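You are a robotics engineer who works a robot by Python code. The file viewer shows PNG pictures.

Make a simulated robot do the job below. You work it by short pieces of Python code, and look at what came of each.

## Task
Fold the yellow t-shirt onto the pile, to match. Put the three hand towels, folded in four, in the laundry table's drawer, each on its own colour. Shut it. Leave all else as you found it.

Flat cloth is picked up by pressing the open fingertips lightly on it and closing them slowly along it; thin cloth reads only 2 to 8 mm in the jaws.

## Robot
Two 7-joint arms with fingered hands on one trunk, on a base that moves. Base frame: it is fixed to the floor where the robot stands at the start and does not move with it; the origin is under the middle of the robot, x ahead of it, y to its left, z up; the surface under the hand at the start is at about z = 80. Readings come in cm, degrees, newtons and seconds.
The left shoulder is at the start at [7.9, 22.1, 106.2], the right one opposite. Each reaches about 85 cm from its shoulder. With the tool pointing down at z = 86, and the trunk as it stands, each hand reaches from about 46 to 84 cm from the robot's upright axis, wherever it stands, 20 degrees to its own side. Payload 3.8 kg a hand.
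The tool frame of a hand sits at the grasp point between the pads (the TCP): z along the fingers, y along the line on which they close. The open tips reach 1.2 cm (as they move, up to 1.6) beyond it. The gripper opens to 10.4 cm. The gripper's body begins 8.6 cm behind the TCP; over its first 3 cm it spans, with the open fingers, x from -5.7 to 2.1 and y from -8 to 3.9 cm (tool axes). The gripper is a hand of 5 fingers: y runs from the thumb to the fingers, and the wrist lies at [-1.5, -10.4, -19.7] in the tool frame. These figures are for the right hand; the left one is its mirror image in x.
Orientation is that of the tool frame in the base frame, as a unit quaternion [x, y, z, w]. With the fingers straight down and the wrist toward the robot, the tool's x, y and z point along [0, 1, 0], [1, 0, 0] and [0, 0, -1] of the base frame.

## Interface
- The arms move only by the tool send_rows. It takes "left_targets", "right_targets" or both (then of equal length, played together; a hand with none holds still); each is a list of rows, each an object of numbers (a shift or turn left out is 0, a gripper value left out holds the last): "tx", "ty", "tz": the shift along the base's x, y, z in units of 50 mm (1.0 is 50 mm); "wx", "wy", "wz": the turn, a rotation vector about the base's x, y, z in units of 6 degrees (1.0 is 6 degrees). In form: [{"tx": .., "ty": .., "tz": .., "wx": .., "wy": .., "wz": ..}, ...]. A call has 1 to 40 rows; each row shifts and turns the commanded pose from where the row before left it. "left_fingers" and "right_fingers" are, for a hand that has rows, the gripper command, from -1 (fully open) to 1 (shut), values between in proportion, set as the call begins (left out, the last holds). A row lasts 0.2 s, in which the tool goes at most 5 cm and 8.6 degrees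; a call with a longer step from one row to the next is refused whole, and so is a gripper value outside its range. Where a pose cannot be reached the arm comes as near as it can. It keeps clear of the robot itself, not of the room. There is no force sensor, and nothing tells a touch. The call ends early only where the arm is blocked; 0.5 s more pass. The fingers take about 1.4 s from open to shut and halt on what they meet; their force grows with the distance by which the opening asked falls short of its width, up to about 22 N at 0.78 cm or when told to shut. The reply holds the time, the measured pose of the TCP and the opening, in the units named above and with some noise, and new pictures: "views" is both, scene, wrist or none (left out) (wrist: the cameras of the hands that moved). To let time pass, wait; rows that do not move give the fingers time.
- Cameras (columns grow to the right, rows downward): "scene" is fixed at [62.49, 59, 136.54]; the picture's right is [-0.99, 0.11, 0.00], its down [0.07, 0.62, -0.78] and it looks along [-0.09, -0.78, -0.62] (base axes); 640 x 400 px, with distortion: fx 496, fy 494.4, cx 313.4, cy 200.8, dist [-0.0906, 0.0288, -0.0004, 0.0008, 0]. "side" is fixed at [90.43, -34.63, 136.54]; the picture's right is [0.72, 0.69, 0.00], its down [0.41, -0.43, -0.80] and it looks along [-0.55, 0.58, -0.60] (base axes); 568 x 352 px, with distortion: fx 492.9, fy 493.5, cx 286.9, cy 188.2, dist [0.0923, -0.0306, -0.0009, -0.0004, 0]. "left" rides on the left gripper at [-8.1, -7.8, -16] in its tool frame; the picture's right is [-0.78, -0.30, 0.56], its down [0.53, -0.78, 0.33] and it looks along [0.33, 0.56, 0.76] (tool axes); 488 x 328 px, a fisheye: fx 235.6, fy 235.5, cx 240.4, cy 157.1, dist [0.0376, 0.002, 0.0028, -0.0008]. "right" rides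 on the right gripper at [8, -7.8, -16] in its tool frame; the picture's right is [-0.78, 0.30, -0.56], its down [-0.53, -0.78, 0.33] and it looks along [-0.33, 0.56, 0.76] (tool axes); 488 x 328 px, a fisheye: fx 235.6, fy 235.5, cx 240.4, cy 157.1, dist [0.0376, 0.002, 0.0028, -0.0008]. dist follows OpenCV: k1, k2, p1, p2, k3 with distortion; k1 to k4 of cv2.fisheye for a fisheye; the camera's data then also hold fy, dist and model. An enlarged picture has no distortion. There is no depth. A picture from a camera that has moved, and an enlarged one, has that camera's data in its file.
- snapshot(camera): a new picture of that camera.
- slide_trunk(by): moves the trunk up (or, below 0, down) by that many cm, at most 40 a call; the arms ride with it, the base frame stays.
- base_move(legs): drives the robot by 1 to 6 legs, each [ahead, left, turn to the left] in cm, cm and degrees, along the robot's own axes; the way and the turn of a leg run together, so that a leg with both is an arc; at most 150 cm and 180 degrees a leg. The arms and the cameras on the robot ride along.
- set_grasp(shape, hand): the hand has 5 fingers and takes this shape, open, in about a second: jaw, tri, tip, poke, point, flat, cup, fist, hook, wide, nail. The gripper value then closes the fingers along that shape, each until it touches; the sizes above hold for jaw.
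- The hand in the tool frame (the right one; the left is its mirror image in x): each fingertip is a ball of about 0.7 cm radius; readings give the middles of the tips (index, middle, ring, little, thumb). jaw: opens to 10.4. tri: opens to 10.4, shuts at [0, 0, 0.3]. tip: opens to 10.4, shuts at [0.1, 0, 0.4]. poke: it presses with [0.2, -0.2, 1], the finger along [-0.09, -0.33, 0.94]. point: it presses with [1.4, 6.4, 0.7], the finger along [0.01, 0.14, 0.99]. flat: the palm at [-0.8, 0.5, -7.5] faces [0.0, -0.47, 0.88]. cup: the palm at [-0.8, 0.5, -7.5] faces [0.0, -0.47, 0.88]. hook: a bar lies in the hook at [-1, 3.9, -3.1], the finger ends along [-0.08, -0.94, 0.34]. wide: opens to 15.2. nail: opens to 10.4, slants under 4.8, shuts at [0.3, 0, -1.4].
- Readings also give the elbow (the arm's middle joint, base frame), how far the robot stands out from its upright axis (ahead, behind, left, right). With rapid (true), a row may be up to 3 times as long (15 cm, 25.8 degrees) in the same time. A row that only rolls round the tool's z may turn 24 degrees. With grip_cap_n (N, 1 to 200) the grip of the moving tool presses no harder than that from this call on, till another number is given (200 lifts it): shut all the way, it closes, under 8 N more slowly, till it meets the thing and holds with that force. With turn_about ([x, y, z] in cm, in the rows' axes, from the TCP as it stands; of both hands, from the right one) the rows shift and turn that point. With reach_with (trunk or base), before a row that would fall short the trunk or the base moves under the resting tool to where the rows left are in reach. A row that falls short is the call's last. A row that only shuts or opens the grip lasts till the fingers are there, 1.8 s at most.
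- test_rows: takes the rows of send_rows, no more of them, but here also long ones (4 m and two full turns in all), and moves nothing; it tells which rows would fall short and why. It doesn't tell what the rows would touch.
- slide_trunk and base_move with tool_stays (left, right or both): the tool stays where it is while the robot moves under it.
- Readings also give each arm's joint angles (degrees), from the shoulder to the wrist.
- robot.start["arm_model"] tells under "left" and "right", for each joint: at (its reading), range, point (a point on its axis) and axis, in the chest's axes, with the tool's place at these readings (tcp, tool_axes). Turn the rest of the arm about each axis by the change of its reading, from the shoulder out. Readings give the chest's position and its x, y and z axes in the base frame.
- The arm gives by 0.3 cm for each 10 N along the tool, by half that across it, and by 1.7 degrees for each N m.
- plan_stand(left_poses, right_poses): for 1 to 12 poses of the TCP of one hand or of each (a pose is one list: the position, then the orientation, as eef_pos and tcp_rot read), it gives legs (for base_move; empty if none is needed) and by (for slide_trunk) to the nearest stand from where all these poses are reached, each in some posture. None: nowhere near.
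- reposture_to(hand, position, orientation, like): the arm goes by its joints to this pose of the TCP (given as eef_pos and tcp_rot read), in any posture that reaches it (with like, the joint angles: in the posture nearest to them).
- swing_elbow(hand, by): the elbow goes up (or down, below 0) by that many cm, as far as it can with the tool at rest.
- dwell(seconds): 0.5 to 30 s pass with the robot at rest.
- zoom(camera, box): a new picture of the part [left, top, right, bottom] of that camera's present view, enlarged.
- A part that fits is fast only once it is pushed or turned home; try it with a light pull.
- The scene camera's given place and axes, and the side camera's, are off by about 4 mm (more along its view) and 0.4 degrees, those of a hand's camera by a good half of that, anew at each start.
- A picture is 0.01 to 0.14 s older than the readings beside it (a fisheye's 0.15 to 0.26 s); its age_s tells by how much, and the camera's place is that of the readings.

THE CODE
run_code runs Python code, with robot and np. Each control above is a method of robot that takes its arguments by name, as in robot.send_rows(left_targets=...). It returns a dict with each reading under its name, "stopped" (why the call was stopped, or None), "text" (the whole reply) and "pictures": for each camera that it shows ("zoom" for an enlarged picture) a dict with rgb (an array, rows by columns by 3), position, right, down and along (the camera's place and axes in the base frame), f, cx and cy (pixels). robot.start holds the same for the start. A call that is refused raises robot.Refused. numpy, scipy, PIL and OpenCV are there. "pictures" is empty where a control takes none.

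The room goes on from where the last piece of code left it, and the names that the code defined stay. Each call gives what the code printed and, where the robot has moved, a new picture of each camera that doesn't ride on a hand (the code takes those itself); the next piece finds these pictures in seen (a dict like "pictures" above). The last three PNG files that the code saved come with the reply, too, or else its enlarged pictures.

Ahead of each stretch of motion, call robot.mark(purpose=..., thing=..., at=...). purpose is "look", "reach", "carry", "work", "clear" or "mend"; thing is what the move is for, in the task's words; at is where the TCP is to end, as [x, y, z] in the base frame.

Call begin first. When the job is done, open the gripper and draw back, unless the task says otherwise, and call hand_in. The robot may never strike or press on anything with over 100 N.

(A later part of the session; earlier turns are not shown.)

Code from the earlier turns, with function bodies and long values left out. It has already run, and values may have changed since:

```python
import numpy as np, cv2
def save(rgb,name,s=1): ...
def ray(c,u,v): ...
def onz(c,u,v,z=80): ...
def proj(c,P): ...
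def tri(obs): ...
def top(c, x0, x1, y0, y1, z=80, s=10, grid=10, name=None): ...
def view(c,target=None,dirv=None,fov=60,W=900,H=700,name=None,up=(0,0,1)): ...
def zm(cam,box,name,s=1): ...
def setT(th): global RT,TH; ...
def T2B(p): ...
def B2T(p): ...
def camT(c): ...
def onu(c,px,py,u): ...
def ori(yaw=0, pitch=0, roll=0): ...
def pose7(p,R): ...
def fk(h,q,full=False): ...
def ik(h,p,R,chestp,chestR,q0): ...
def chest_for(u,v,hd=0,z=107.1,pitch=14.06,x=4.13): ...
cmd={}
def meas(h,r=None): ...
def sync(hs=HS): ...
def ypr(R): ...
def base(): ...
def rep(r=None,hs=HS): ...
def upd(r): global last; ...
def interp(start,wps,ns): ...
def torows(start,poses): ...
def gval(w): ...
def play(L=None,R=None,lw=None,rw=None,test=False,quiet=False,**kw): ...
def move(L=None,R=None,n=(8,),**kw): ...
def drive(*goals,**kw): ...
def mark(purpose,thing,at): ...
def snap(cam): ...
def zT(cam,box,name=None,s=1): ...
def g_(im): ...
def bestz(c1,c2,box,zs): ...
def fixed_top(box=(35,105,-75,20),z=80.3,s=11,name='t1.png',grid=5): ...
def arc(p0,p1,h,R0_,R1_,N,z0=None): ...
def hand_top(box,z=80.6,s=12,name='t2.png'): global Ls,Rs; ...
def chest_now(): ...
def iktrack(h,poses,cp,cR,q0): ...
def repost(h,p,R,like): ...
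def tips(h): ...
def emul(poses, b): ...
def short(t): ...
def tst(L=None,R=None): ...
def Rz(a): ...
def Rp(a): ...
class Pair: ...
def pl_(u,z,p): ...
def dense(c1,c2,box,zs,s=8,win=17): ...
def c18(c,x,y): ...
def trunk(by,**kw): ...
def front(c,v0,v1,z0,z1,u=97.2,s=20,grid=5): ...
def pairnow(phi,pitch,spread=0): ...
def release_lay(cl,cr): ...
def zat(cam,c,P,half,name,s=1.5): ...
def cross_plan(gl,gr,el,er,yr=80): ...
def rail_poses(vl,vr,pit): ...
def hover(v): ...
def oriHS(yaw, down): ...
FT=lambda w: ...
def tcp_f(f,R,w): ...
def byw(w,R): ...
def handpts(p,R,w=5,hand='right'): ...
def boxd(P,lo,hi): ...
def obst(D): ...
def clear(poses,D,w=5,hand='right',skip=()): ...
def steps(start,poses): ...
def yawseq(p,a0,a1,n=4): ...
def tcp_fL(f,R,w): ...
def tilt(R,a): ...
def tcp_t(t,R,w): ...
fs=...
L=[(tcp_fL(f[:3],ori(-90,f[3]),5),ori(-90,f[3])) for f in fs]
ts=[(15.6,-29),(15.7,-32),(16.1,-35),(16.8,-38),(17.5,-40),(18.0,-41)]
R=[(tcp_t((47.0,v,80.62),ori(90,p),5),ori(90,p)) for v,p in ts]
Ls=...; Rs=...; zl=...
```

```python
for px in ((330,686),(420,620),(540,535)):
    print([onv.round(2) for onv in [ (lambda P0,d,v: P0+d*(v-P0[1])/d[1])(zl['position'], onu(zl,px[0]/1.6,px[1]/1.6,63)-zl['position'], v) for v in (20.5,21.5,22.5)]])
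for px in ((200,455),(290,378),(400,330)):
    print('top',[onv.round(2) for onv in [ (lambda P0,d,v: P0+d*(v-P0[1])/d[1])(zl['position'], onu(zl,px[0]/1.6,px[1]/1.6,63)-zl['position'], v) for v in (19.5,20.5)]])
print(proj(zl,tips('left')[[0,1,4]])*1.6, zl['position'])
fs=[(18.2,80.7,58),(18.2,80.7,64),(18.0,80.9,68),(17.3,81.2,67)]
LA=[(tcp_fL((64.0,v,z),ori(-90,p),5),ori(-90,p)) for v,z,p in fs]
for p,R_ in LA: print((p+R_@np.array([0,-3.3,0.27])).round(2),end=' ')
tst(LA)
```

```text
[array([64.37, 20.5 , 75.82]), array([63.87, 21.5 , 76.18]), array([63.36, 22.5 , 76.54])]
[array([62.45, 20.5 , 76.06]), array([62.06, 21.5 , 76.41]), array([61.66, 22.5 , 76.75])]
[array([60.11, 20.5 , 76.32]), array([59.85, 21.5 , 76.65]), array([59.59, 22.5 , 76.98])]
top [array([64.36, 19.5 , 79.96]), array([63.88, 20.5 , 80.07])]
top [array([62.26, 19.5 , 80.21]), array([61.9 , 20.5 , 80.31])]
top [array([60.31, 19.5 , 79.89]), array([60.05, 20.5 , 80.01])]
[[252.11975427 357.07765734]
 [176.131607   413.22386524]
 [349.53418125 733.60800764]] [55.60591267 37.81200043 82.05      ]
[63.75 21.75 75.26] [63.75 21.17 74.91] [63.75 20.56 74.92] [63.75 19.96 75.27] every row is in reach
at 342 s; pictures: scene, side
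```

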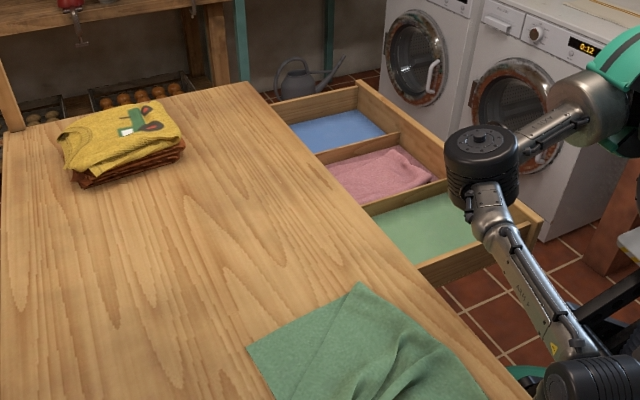

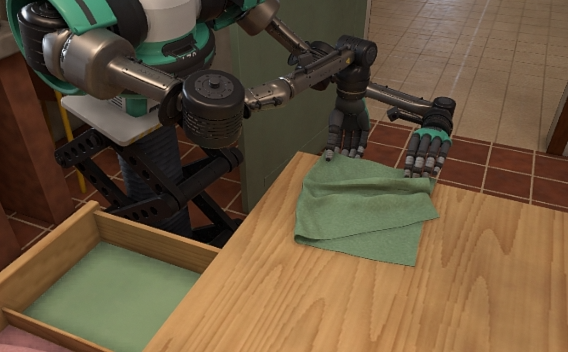

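```python
LB=[(tcp_fL((64.0,v,z),ori(-90,p),w),ori(-90,p)) for v,z,p,w in ((17.3,81.0,60,3.3),(17.3,80.85,52,3),(17.3,80.85,44,3),(17.3,80.85,36,3),(17.3,80.9,28,3),(17.3,80.9,20,3),(17.3,80.95,12,3))]
for p,R_ in LB: print((p+R_@np.array([0,-2.3,0.27])).round(2),end=' ')
print(steps(LA[-1],LB))
if tst(LA+LB):
    play(LA,None,lw=5)
    play(LB,None,lw=3)
    print(tips('left')[[0,1,4]])
    Ls=snap('left'); zl=zat('left',Ls,[61,20,80],70,'t2.png',1.6)
```

```text
[63.75 19.74 77.04] [63.75 20.17 77.38] [63.75 20.63 77.82] [63.75 21.02 78.31] [63.75 21.33 78.9 ] [63.75 21.57 79.48] [63.75 21.73 80.14] (np.float64(0.8), np.float64(8.0))
every row is in reach
left [63.63 18.87 78.49] [-90.1  67.    0.3] err [-0.12 -0.05  0.08] w 4.85 q [50, 19, -18, 46, 132, -84, -103]
t 343.0 base [ 2.3 19.2 -9.8] chest [  6.   18.5 107.2] pitch 14.0
left [63.61 19.38 81.05] [-90.1  12.1   0.1] err [-0.14 -0.15  0.17] w 2.28 q [68, 36, -46, 76, 96, -72, -56]
t 344.9 base [ 2.3 19.2 -9.8] chest [  6.   18.5 107.2] pitch 14.0
[[63.07 17.71 80.94]
 [64.66 17.71 81.12]
 [63.62 21.06 80.5 ]]
at 345 s; pictures: scene, side, t2.png
```

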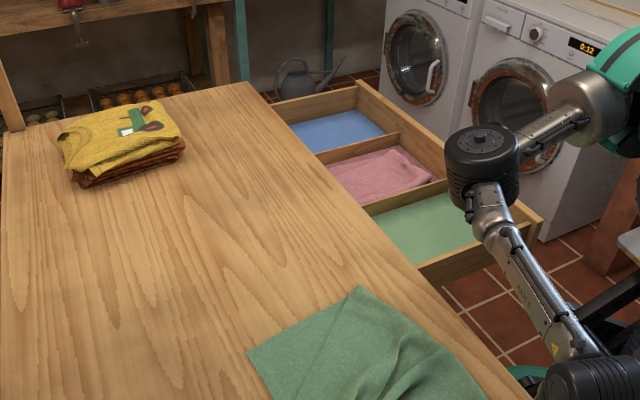

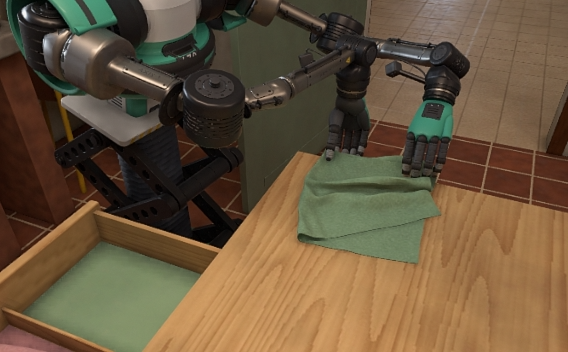

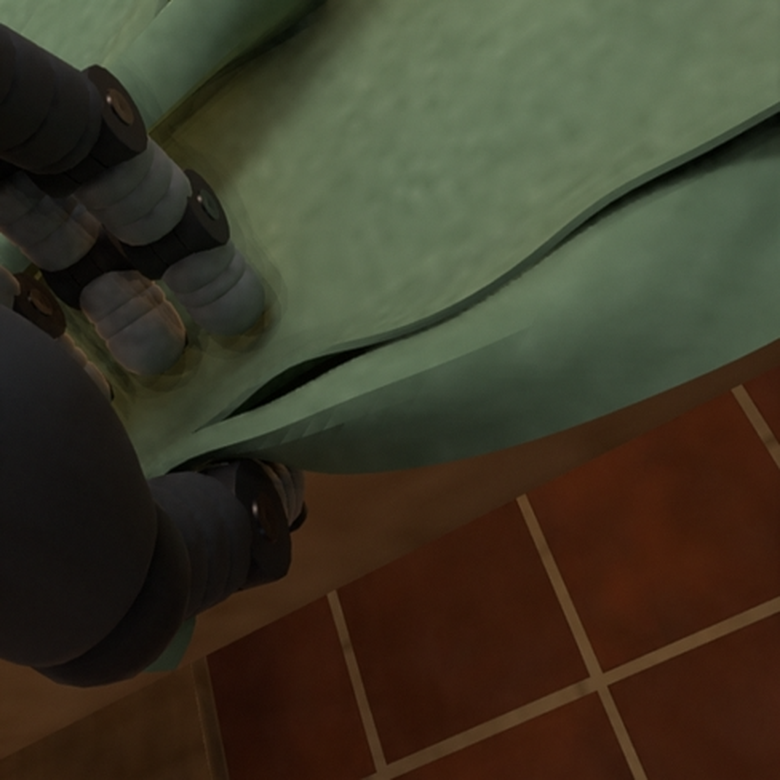

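```python
gL=(np.array([63.75,18.45,81.3]),ori(-90,14)); gR=(np.array([47.0,19.8,80.95]),ori(90,-46))
L=interp(cmd['left'],[gL],(3,))+[gL]*3; R=interp(cmd['right'],[gR],(3,))+[gR]*3
if tst(L,R):
    play(L,R,lw=0,rw=0,grip_cap_n=7)
    print(tips('left')[[0,1,4]],tips('right')[[0,1,4]])
    Ls=snap('left'); Rs=snap('right')
    zl=zat('left',Ls,[61,19,80.5],70,'t2.png',1.6); zr=zat('right',Rs,[47,19,80.5],60,'t3.png',1.6)
```

```text
every row is in reach
left [63.67 18.35 81.32] [-90.2  14.1   0.1] err [-0.08 -0.1   0.02] w 0.47 q [68, 34, -45, 76, 97, -71, -57]
right [47.1  20.12 81.06] [ 90.3 -45.9   0.1] err [0.1  0.32 0.11] w 0.81 q [96, -5, -88, 76, 78, -99, -19]
t 347.4 base [ 2.3 19.2 -9.8] chest [  6.1  18.6 107.2] pitch 14.1
[[63.23 17.48 81.14]
 [64.74 17.64 81.21]
 [63.64 18.89 80.96]] [[46.65 19.71 81.17]
 [48.18 20.14 80.37]
 [47.08 18.27 82.55]]
at 348 s; pictures: scene, side, t2.png, t3.png
```

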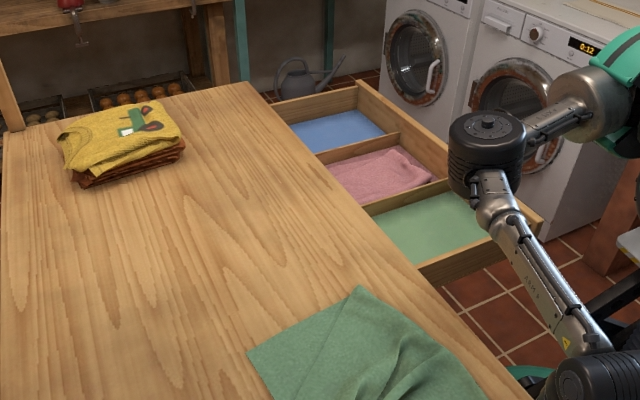

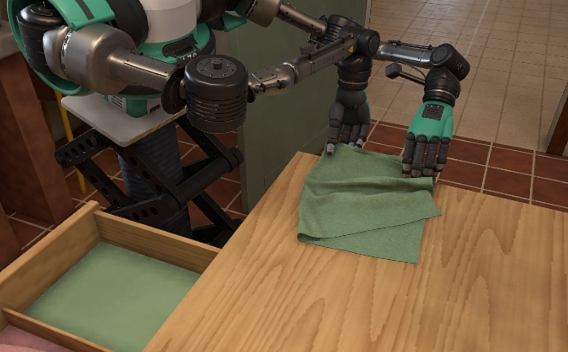

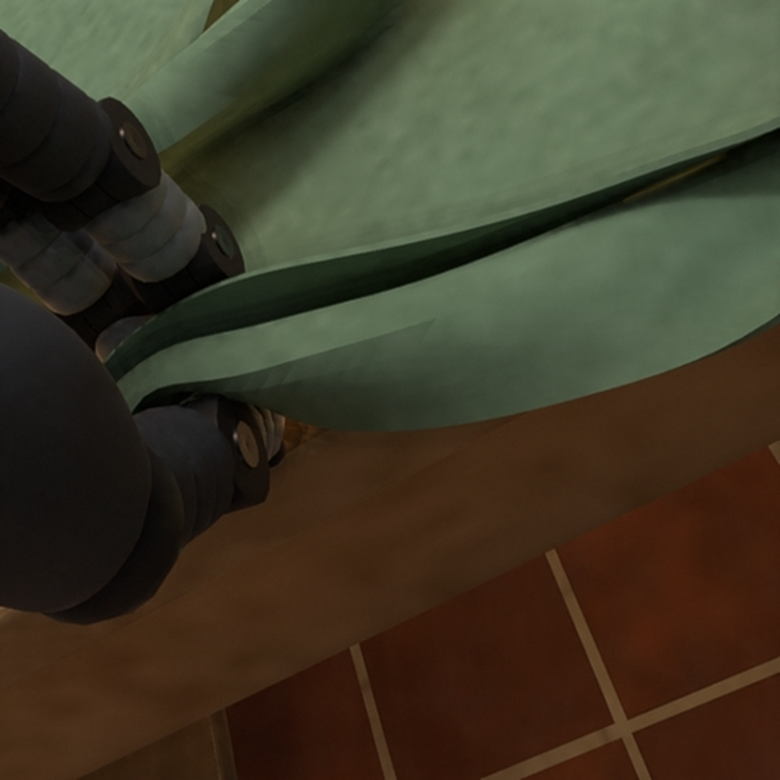

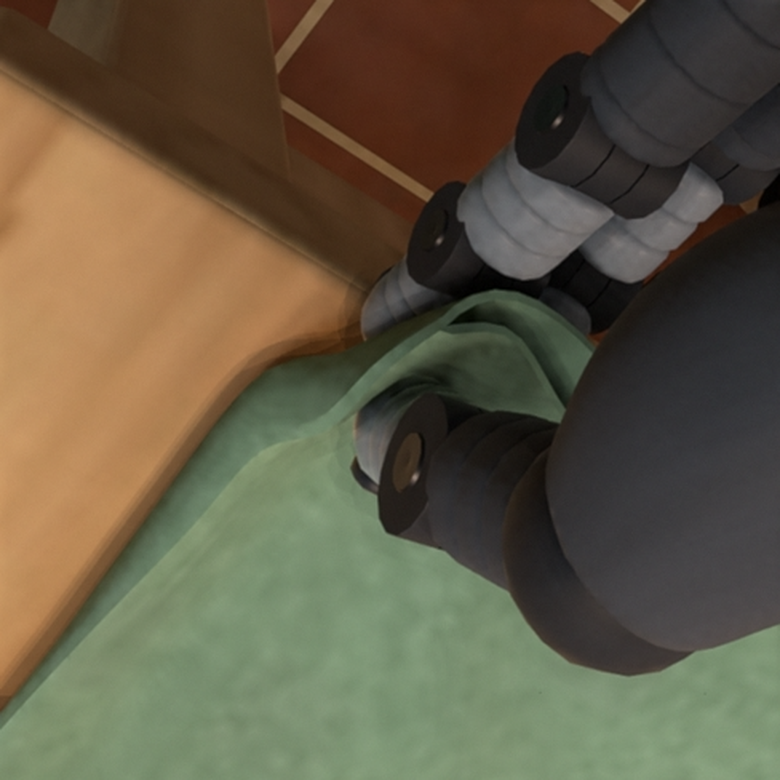

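```python
L=[gL]*2+interp(gL,[(np.array([63.8,17.5,89]),ori(-90,18))],(5,)); R=[gR]*2+interp(gR,[(np.array([46.8,17.8,89]),ori(90,-28))],(5,))
mark('carry','green hand towel',(14.5,-27.5,71))
if tst(L,R):
    play(L,R,lw=0,rw=0,grip_cap_n=12)
    print(tips('left')[[0,1,4]],tips('right')[[0,1,4]])
    Ls=snap('left'); Rs=snap('right')
    save(np.hstack([Ls['rgb'],Rs['rgb']]),'t1.png',1.6)
    zd=zT('side',[280,100,460,280],'t3.png',1.6)
```

```text
every row is in reach
left [63.7  17.32 89.1 ] [-90.3  18.2  -0. ] err [-0.1  -0.18  0.1 ] w 0.19 q [72, 34, -42, 78, 100, -74, -52]
right [46.93 17.86 89.01] [ 90.1 -28.1   0. ] err [0.13 0.06 0.01] w 0.01 q [99, 10, -77, 91, 89, -94, -20]
t 350.1 base [ 2.3 19.2 -9.8] chest [  6.1  18.6 107.4] pitch 14.0
[[63.13 16.39 88.87]
 [64.83 16.61 88.95]
 [63.61 17.85 88.74]] [[46.44 17.64 88.74]
 [48.04 17.61 88.78]
 [46.91 16.34 89.39]]
at 350 s; pictures: scene, side, t1.png, t3.png
```

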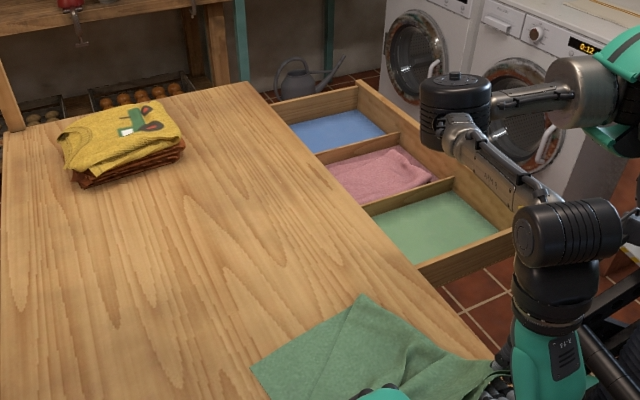

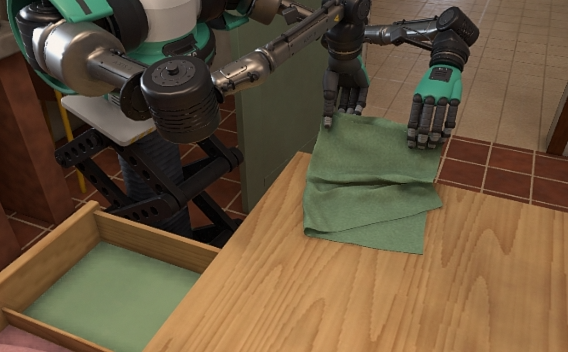

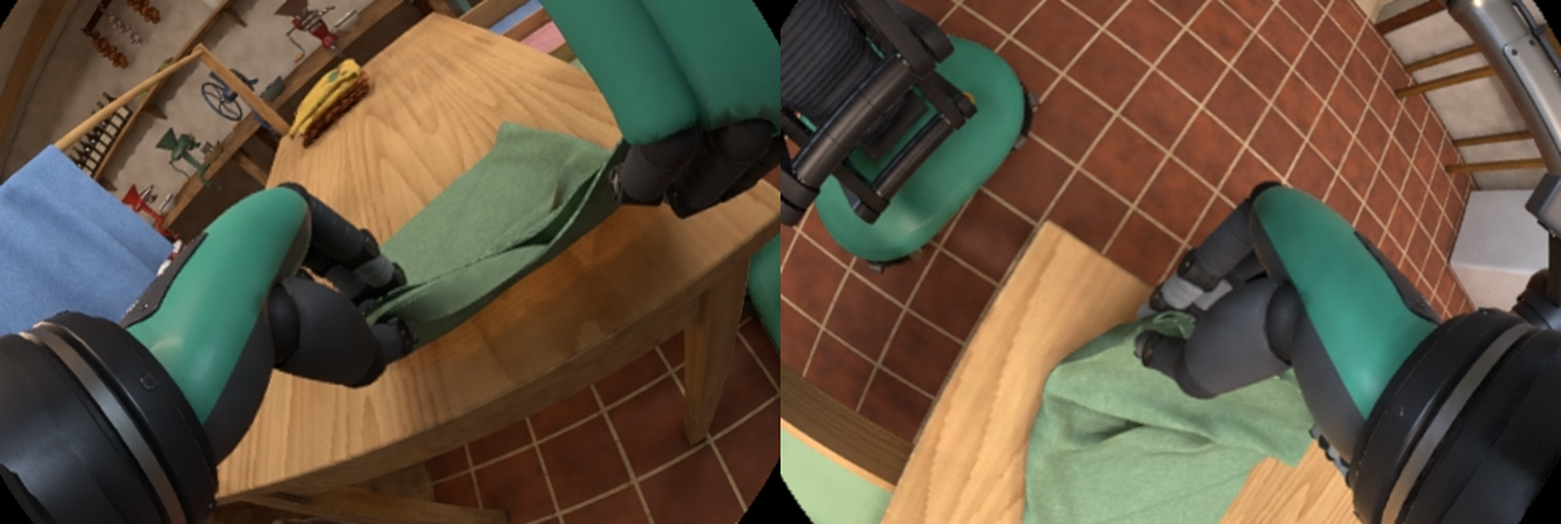

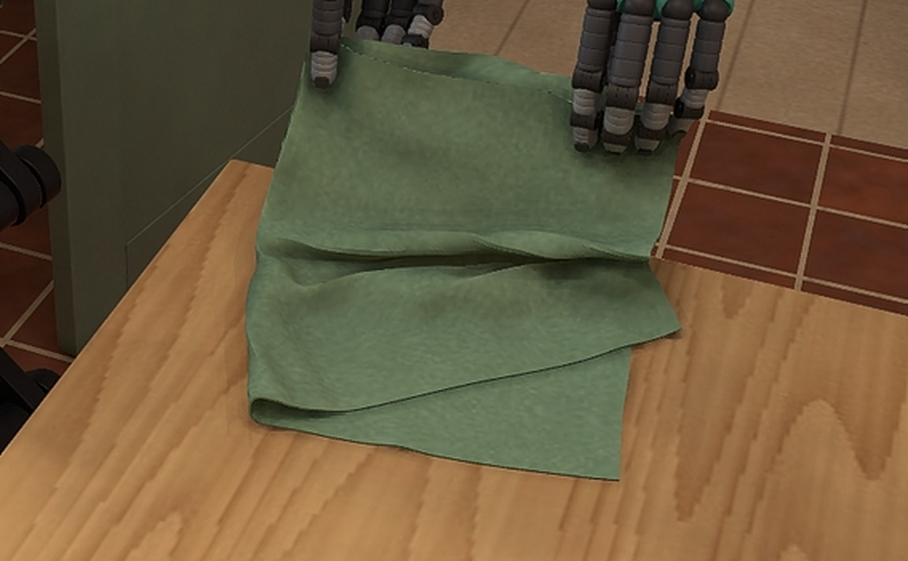

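```python
L=interp(cmd['left'],[(np.array([63.9,13,99]),ori(-90,16)),(np.array([63.9,6,110.5]),ori(-90,12))],(4,6))
R=interp(cmd['right'],[(np.array([46.7,13,99]),ori(90,-10)),(np.array([46.7,6,110.5]),ori(90,10))],(4,6))
print(steps(cmd['right'],R))
if tst(L,R):
    play(L,R,lw=0,rw=0,grip_cap_n=12)
    Ls=snap('left'); Rs=snap('right'); b=snap('side')
    save(np.hstack([Ls['rgb'],Rs['rgb']]),'t1.png',1.6)
    def sidev(c,u0,u1,z0,z1,v,s=16,grid=5):
        zs_=z1-(np.arange(int((z1-z0)*s))+.5)/s; us=u0+(np.arange(int((u1-u0)*s))+.5)/s
        U,Z=np.meshgrid(us,zs_); uv=proj(c,np.stack([U,np.full_like(U,v),Z],-1)).astype(np.float32)
        im=cv2.remap(np.ascontiguousarray(c['rgb']),uv[...,0],uv[...,1],cv2.INTER_CUBIC); ov=im.copy()
        for z in np.arange(np.ceil(z0/grid)*grid,z1+.01,grid): r=int((z1-z)*s); cv2.line(ov,(0,r),(im.shape[1],r),(0,255,255),1); cv2.putText(im,'%g'%z,(2,r-2),0,.45,(255,255,255),1)
        for u in np.arange(np.ceil(u0/grid)*grid,u1+.01,grid): r=int((u-u0)*s); cv2.line(ov,(r,0),(r,im.shape[0]),(0,255,255),1); cv2.putText(im,'%g'%u,(r+2,12),0,.45,(255,255,255),1)
        return cv2.addWeighted(im,.7,ov,.3,0)
    save(sidev(b,36,76,76,116,6),'t3.png')
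```

```text
(np.float64(3.2), np.float64(4.5))
every row is in reach
left [ 63.84   5.9  110.56] [-90.   12.   -0.2] err [-0.06 -0.1   0.06] w 0.19 q [108, 9, -47, 48, 95, -87, -38]
right [ 46.78   6.16 110.64] [90.1  9.8 -0.2] err [0.08 0.16 0.14] w 0.01 q [100, 34, -46, 92, 118, -94, -32]
t 352.8 base [ 2.3 19.2 -9.8] chest [  6.1  18.6 107.3] pitch 14.0
at 353 s; pictures: scene, side, t1.png, t3.png
```

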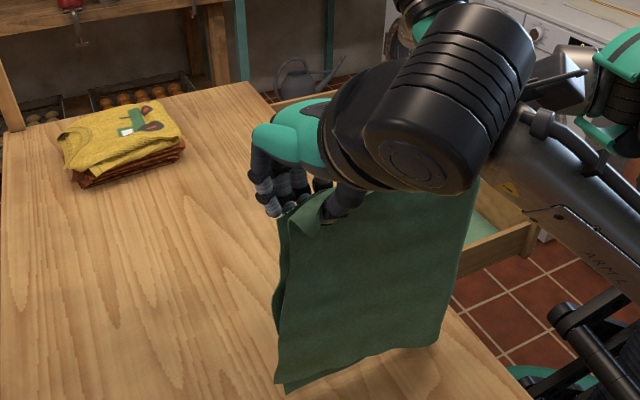

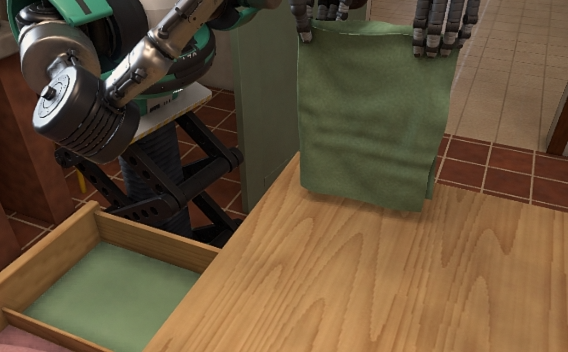

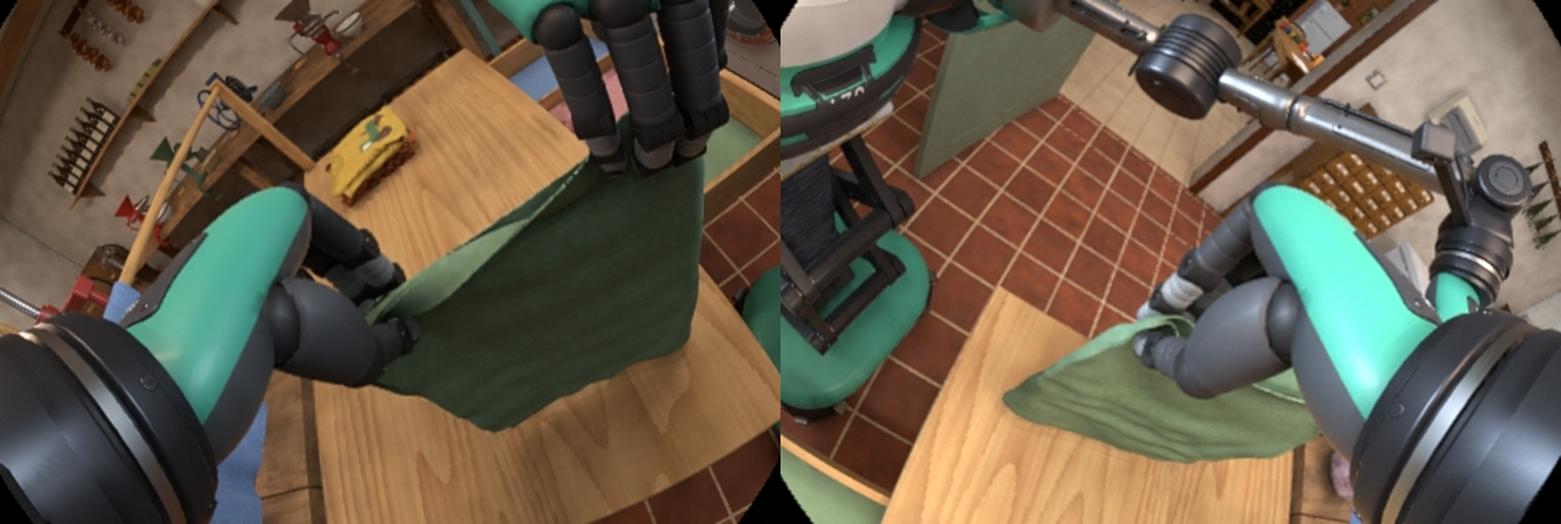

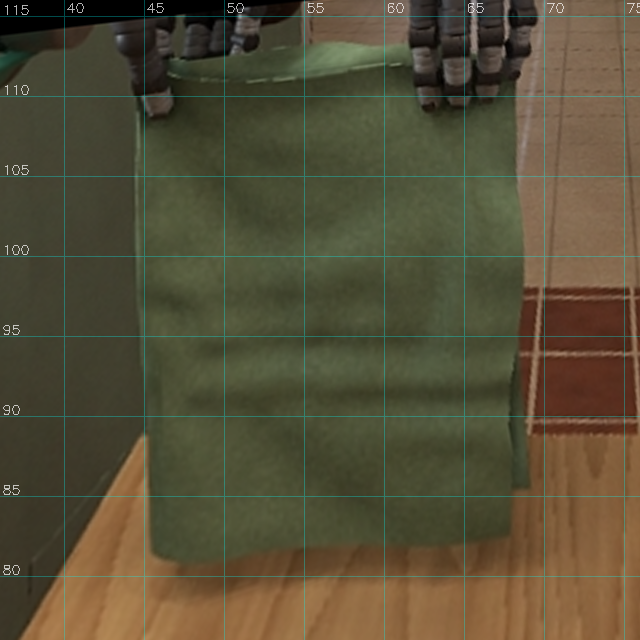

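```python
BP=(-24,-18,-10)
UL,UR=32.5,15.3
def duo(wps,ns,startL=None,startR=None):
    # wps: (v,z,tilt) ; tilt>0: fingers point to the left (+v)
    Lw=[(np.array([UL+(w[3] if len(w)>3 else 0),w[0],w[1]]),ori(-90,-w[2])) for w in wps]; Rw=[(np.array([UR+(w[3] if len(w)>3 else 0),w[0],w[1]]),ori(90,w[2])) for w in wps]
    return interp(startL or cmd['left'],Lw,ns),interp(startR or cmd['right'],Rw,ns)
sL=(np.array([37.6,-31.2,110.5]),ori(-90,12)); sR=(np.array([20.5,-31.2,110.5]),ori(90,10))
W=[(-30,105,-3),(-29.5,99,-10),(-26,94,-15),(-16.5,84.5,-15),(-16,82,0),(-22,77.5,12),(-27.3,71.4,18)]
L,R=duo(W,(4,3,3,6,2,4,5),sL,sR)
print(clear(L,31.6,w=0,hand='left')); print(clear(R,31.6,w=0))
Le=emul(L,BP); Re=emul(R,BP)
if tst(Le,Re):
    drive((-10,12,-10),BP)
    b=snap('side'); a=snap('scene')
    save(np.hstack([sidev(b,5,48,66,116,-31,s=12),sidev(a,5,48,66,116,-31,s=12)]),'t3.png')
```

```text
{'front': (np.float64(16.4), 26), 'knob': (np.float64(24.5), 26), 'lwall': (np.float64(5.7), 18), 'rwall': (np.float64(43.0), 26), 'div1': (np.float64(1.1), 26), 'div2': (np.float64(21.5), 26), 'table': (np.float64(2.1), 22)}
{'front': (np.float64(2.9), 26), 'knob': (np.float64(8.8), 26), 'lwall': (np.float64(5.7), 18), 'rwall': (np.float64(29.2), 26), 'div1': (np.float64(0.8), 26), 'div2': (np.float64(13.1), 26), 'table': (np.float64(19.1), 26)}
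every row is in reach
left [ 37.3  -31.63 110.59] [-90.2  12.    0.1] err [0. 0. 0.] w 0.19 q [108, 9, -47, 48, 95, -87, -38]
right [ 20.28 -31.43 110.74] [90.   9.8 -0.1] err [0. 0. 0.] w 0.01 q [100, 34, -46, 91, 118, -95, -32]
t 358.4 base [-24.4 -18.2 -10.1] chest [-20.2 -18.8 107.4] pitch 14.0
at 359 s; pictures: scene, side, t3.png
```

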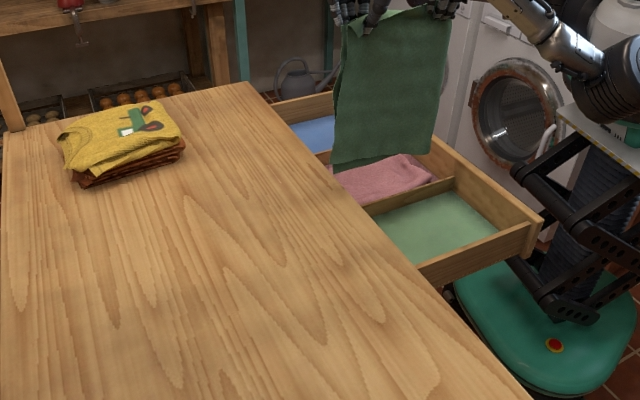

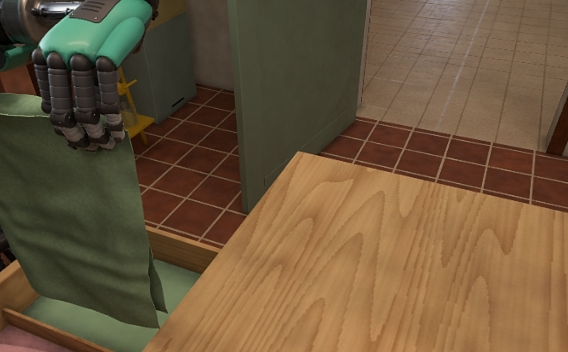

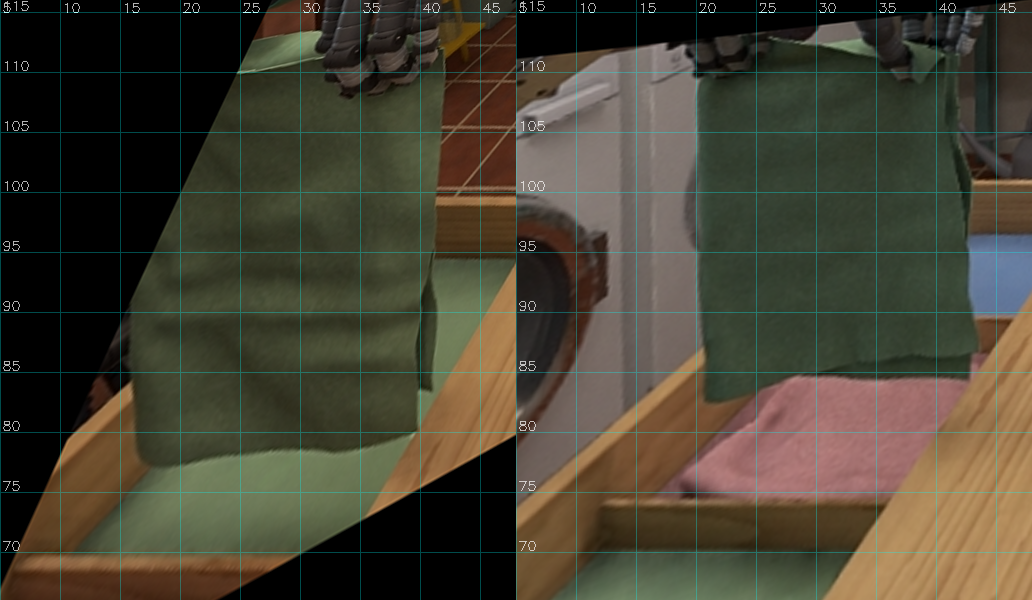

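```python
def P_(c,u,z,v=-31): return (c,)+tuple(proj(c,np.array([u,v,z])))
print('A far',tri([P_(b,39.8,80),P_(a,42.8,84.5)]))
print('B far',tri([P_(b,41,83.5),P_(a,43.4,86.3)]))
print('near',tri([P_(b,17,77.2),P_(a,21,82.6)]))
```

```text
A far (array([ 41.72572809, -32.80827163,  83.0955042 ]), [0.08, 0.08])
B far (array([ 42.47860933, -32.28416762,  85.43856245]), [0.26, 0.26])
near (array([ 19.78096394, -32.77637434,  80.81834195]), [0.47, 0.47])
at 359 s; pictures: none, as the robot has not moved
```

```python
def duo2(wps,ns):
    # (vL,zL,vR,zR,tilt)
    Lw=[(np.array([UL,w[0],w[1]]),ori(-90,-w[4])) for w in wps]; Rw=[(np.array([UR,w[2],w[3]]),ori(90,w[4])) for w in wps]
    return interp(cmd['left'],Lw,ns),interp(cmd['right'],Rw,ns)
UL,UR=32.3,15.3
L,R=duo2([(-28.8,107,-28.8,108.5,-6),(-27.8,98,-27.8,100,-12),(-24.3,93.3,-24.3,95.3,-15),(-14.3,83.6,-14.3,85.3,-12)],(4,4,3,7))
print(steps(cmd['left'],L),steps(cmd['right'],R),clear(L,31.6,w=0,hand='left'))
mark('work','green hand towel',(UR,-27.1,71.3))
if tst(L,R):
    play(L,R,lw=0,rw=0,grip_cap_n=12)
    Ls=snap('left'); Rs=snap('right'); b=snap('side')
    save(np.hstack([Ls['rgb'],Rs['rgb']]),'t1.png',1.6)
    save(np.hstack([top(b,6,46,-38,-6,z=69.4,s=14,grid=5),top(Rs,6,46,-38,-6,z=69.4,s=14,grid=5)]),'t3.png')
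```

```text
(np.float64(2.6), np.float64(1.5)) (np.float64(2.5), np.float64(3.9)) {'front': (np.float64(21.6), 17), 'knob': (np.float64(34.4), 12), 'lwall': (np.float64(6.8), 17), 'rwall': (np.float64(51.2), 7), 'div1': (np.float64(19.0), 14), 'div2': (np.float64(34.6), 8), 'table': (np.float64(5.4), 17)}
every row is in reach
left [ 32.4  -14.23  83.44] [-90.   12.1  -0. ] err [ 0.1   0.07 -0.16] w 0.19 q [62, 47, -41, 94, 100, -72, -50]
right [ 15.35 -14.08  85.12] [ 90.2 -12.1   0.1] err [ 0.05  0.22 -0.18] w 0.01 q [90, 15, -76, 105, 84, -79, -13]
t 363.2 base [-24.4 -18.2 -10.1] chest [-20.2 -18.7 107.2] pitch 14.0
at 364 s; pictures: scene, side, t1.png, t3.png
```

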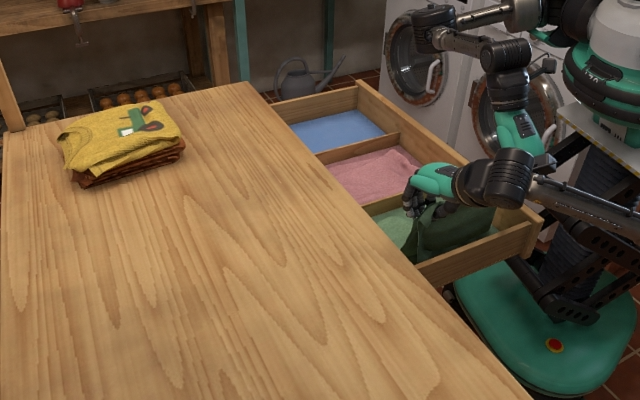

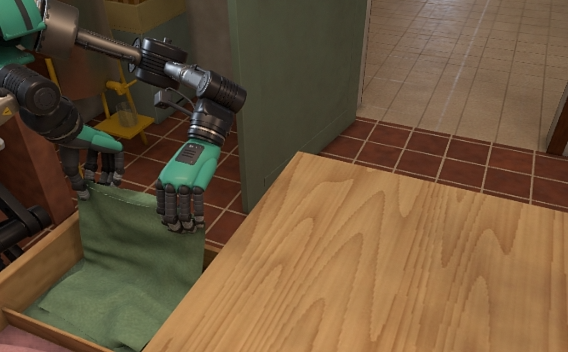

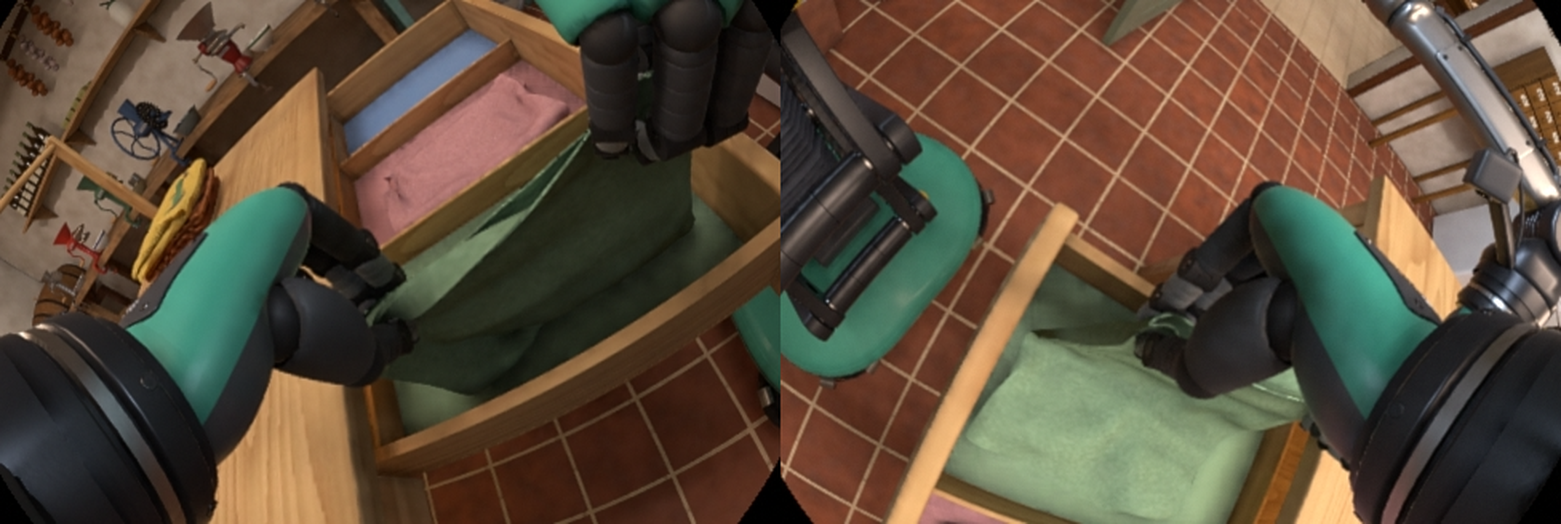

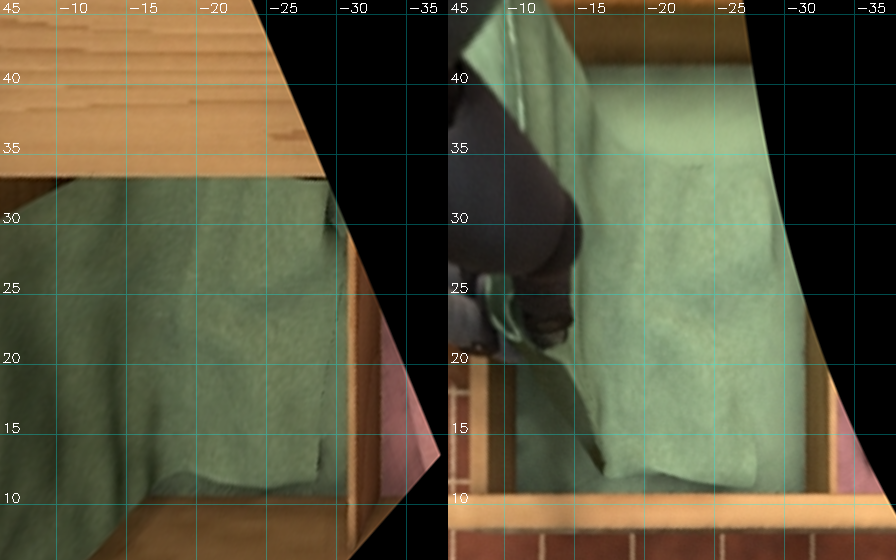

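```python
UL,UR=31.2,14.1
L,R=duo2([(-13.0,80.6,-13.0,82.3,-5),(-18.0,79.8,-18.3,81.3,5),(-22.8,76.8,-23.5,77.8,13),(-25.2,71.5,-26.3,71.5,16)],(2,3,3,4))
print(steps(cmd['left'],L),steps(cmd['right'],R),clear(L,31.6,w=0,hand='left'),clear(R,31.6,w=0))
if tst(L,R):
    play(L,R,lw=0,rw=0,grip_cap_n=12)
    Ls=snap('left'); Rs=snap('right'); b=snap('side')
    save(np.hstack([Ls['rgb'],Rs['rgb']]),'t1.png',1.6)
    save(np.hstack([top(Ls,6,46,-38,-6,z=70,s=14,grid=5),top(Rs,6,46,-38,-6,z=70,s=14,grid=5)]),'t3.png')
```

```text
(np.float64(2.1), np.float64(3.5)) (np.float64(2.3), np.float64(3.5)) {'front': (np.float64(15.4), 11), 'knob': (np.float64(24.3), 11), 'lwall': (np.float64(3.6), 1), 'rwall': (np.float64(45.2), 11), 'div1': (np.float64(2.8), 11), 'div2': (np.float64(23.7), 11), 'table': (np.float64(3.4), 9)} {'front': (np.float64(1.8), 11), 'knob': (np.float64(9.1), 11), 'lwall': (np.float64(5.1), 2), 'rwall': (np.float64(30.9), 11), 'div1': (np.float64(1.6), 11), 'div2': (np.float64(14.5), 11), 'table': (np.float64(20.3), 11)}
every row is in reach
left [ 31.2  -25.01  71.42] [-89.7 -16.    0.2] err [-0.    0.19 -0.08] w 0.2 q [73, 22, -66, 77, 70, -76, -33]
right [ 14.27 -26.19  71.3 ] [89.7 15.9 -0.2] err [ 0.17  0.11 -0.2 ] w 0.01 q [56, 48, -67, 110, 101, -52, -61]
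t 366.4 base [-24.4 -18.2 -10.1] chest [-20.3 -18.8 107.2] pitch 14.0
at 366 s; pictures: scene, side, t1.png, t3.png
```

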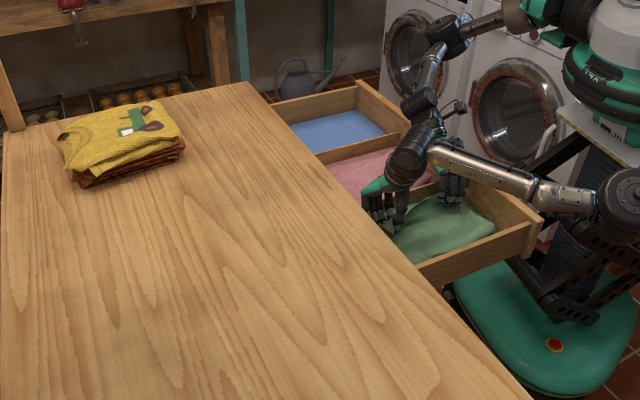

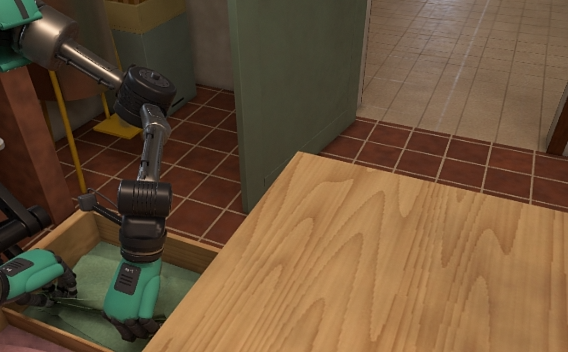

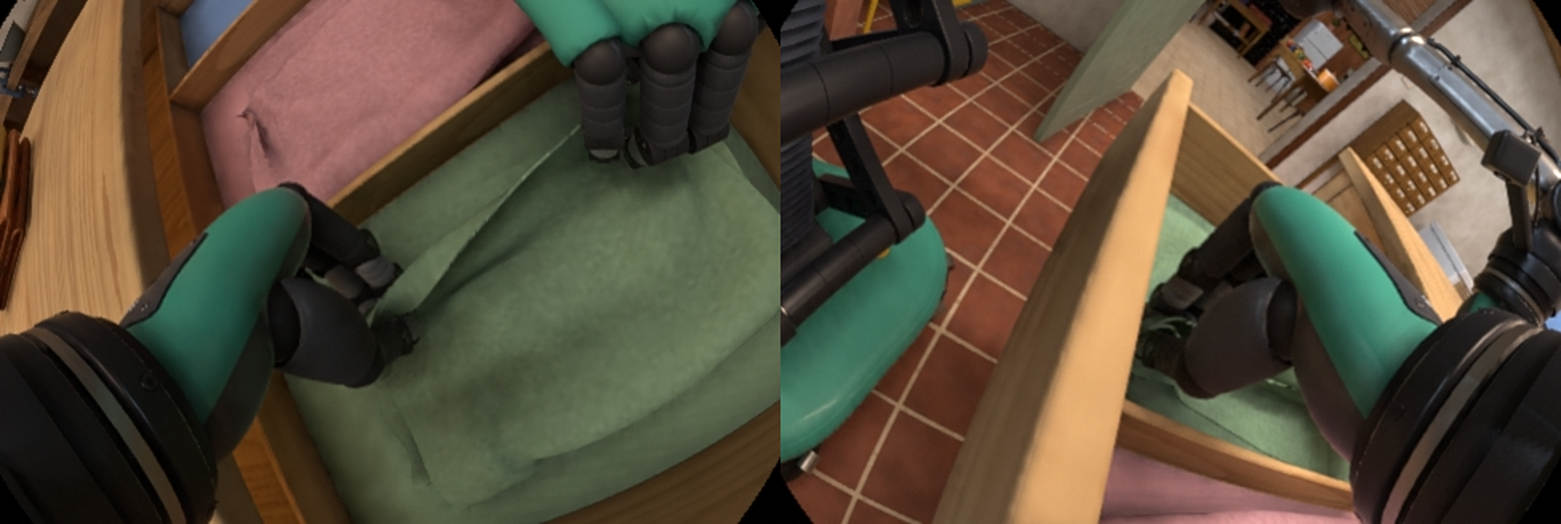

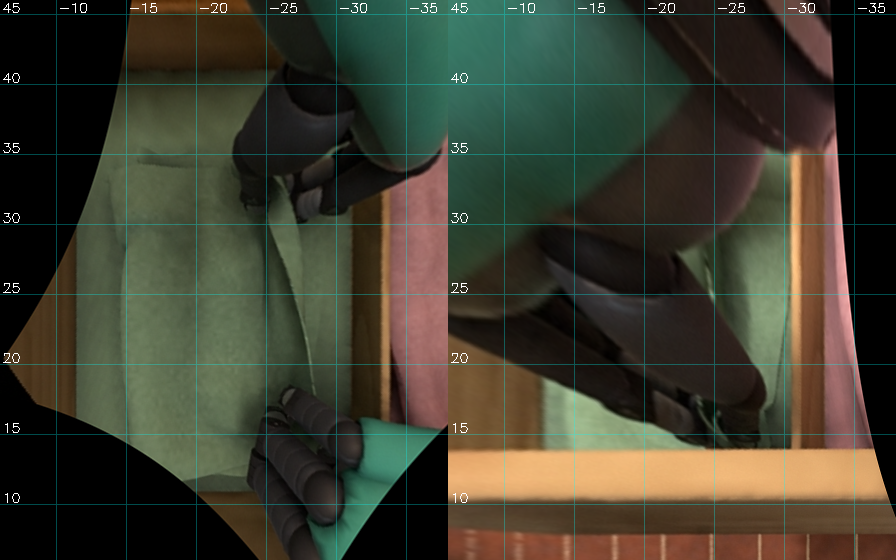

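```python
pl,Rl=cmd['left']; pr,Rr=cmd['right']
L=interp(cmd['left'],[(pl+[0,-0.7,0.1],ori(-90,-10)),(pl+[0,-2.0,1.4],ori(-90,0)),(pl+[0,-4.3,3.0],ori(-90,8)),(pl+[1,-4.5,13],ori(-70,8))],(2,2,2,5))
R=interp(cmd['right'],[(pr+[0,0.3,0.1],ori(90,12)),(pr+[0,-0.4,1.6],ori(90,4)),(pr+[0.3,-2.0,3.5],ori(90,0)),(pr+[2,-5,13],ori(70,0))],(2,2,2,5))
print(steps(cmd['left'],L),steps(cmd['right'],R),clear(L,31.6,w=2.4,hand='left'),clear(R,31.6,w=2.4))
mark('clear','green hand towel',R[-1][0])
if tst(L,R):
    play(L,R,lw=2.4,rw=2.4)
    Ls=snap('left'); Rs=snap('right'); b=snap('side')
    save(np.hstack([Ls['rgb'],Rs['rgb']]),'t1.png',1.6)
    save(np.hstack([top(Ls,6,46,-58,-6,z=69.7,s=13,grid=5),top(Rs,6,46,-58,-6,z=69.7,s=13,grid=5)]),'t3.png')
    zT('side',[0,200,240,352],'t2.png',1.5)
```

```text
(np.float64(2.6), np.float64(5.0)) (np.float64(2.5), np.float64(4.0)) {'front': (np.float64(15.2), 1), 'knob': (np.float64(23.7), 5), 'lwall': (np.float64(9.5), 2), 'rwall': (np.float64(42.3), 5), 'div1': (np.float64(1.4), 4), 'div2': (np.float64(21.5), 5), 'table': (np.float64(3.1), 7)} {'front': (np.float64(1.9), 0), 'knob': (np.float64(9.6), 0), 'lwall': (np.float64(10.8), 2), 'rwall': (np.float64(31.8), 0), 'div1': (np.float64(1.4), 0), 'div2': (np.float64(15.4), 0), 'table': (np.float64(19.1), 9)}
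every row is in reach
left [ 32.41 -29.56  84.42] [-69.8   8.   -0.1] err [ 0.21  0.14 -0.08] w 2.51 q [71, 29, -54, 96, 67, -65, -7]
right [ 16.08 -31.04  84.33] [70.1  0.2 -0.2] err [-0.02  0.26 -0.17] w 2.27 q [77, 55, -65, 124, 89, -65, -17]
t 369.2 base [-24.4 -18.2 -10.1] chest [-20.2 -18.7 107.2] pitch 14.0
at 369 s; pictures: scene, side, t1.png, t3.png, t2.png
```

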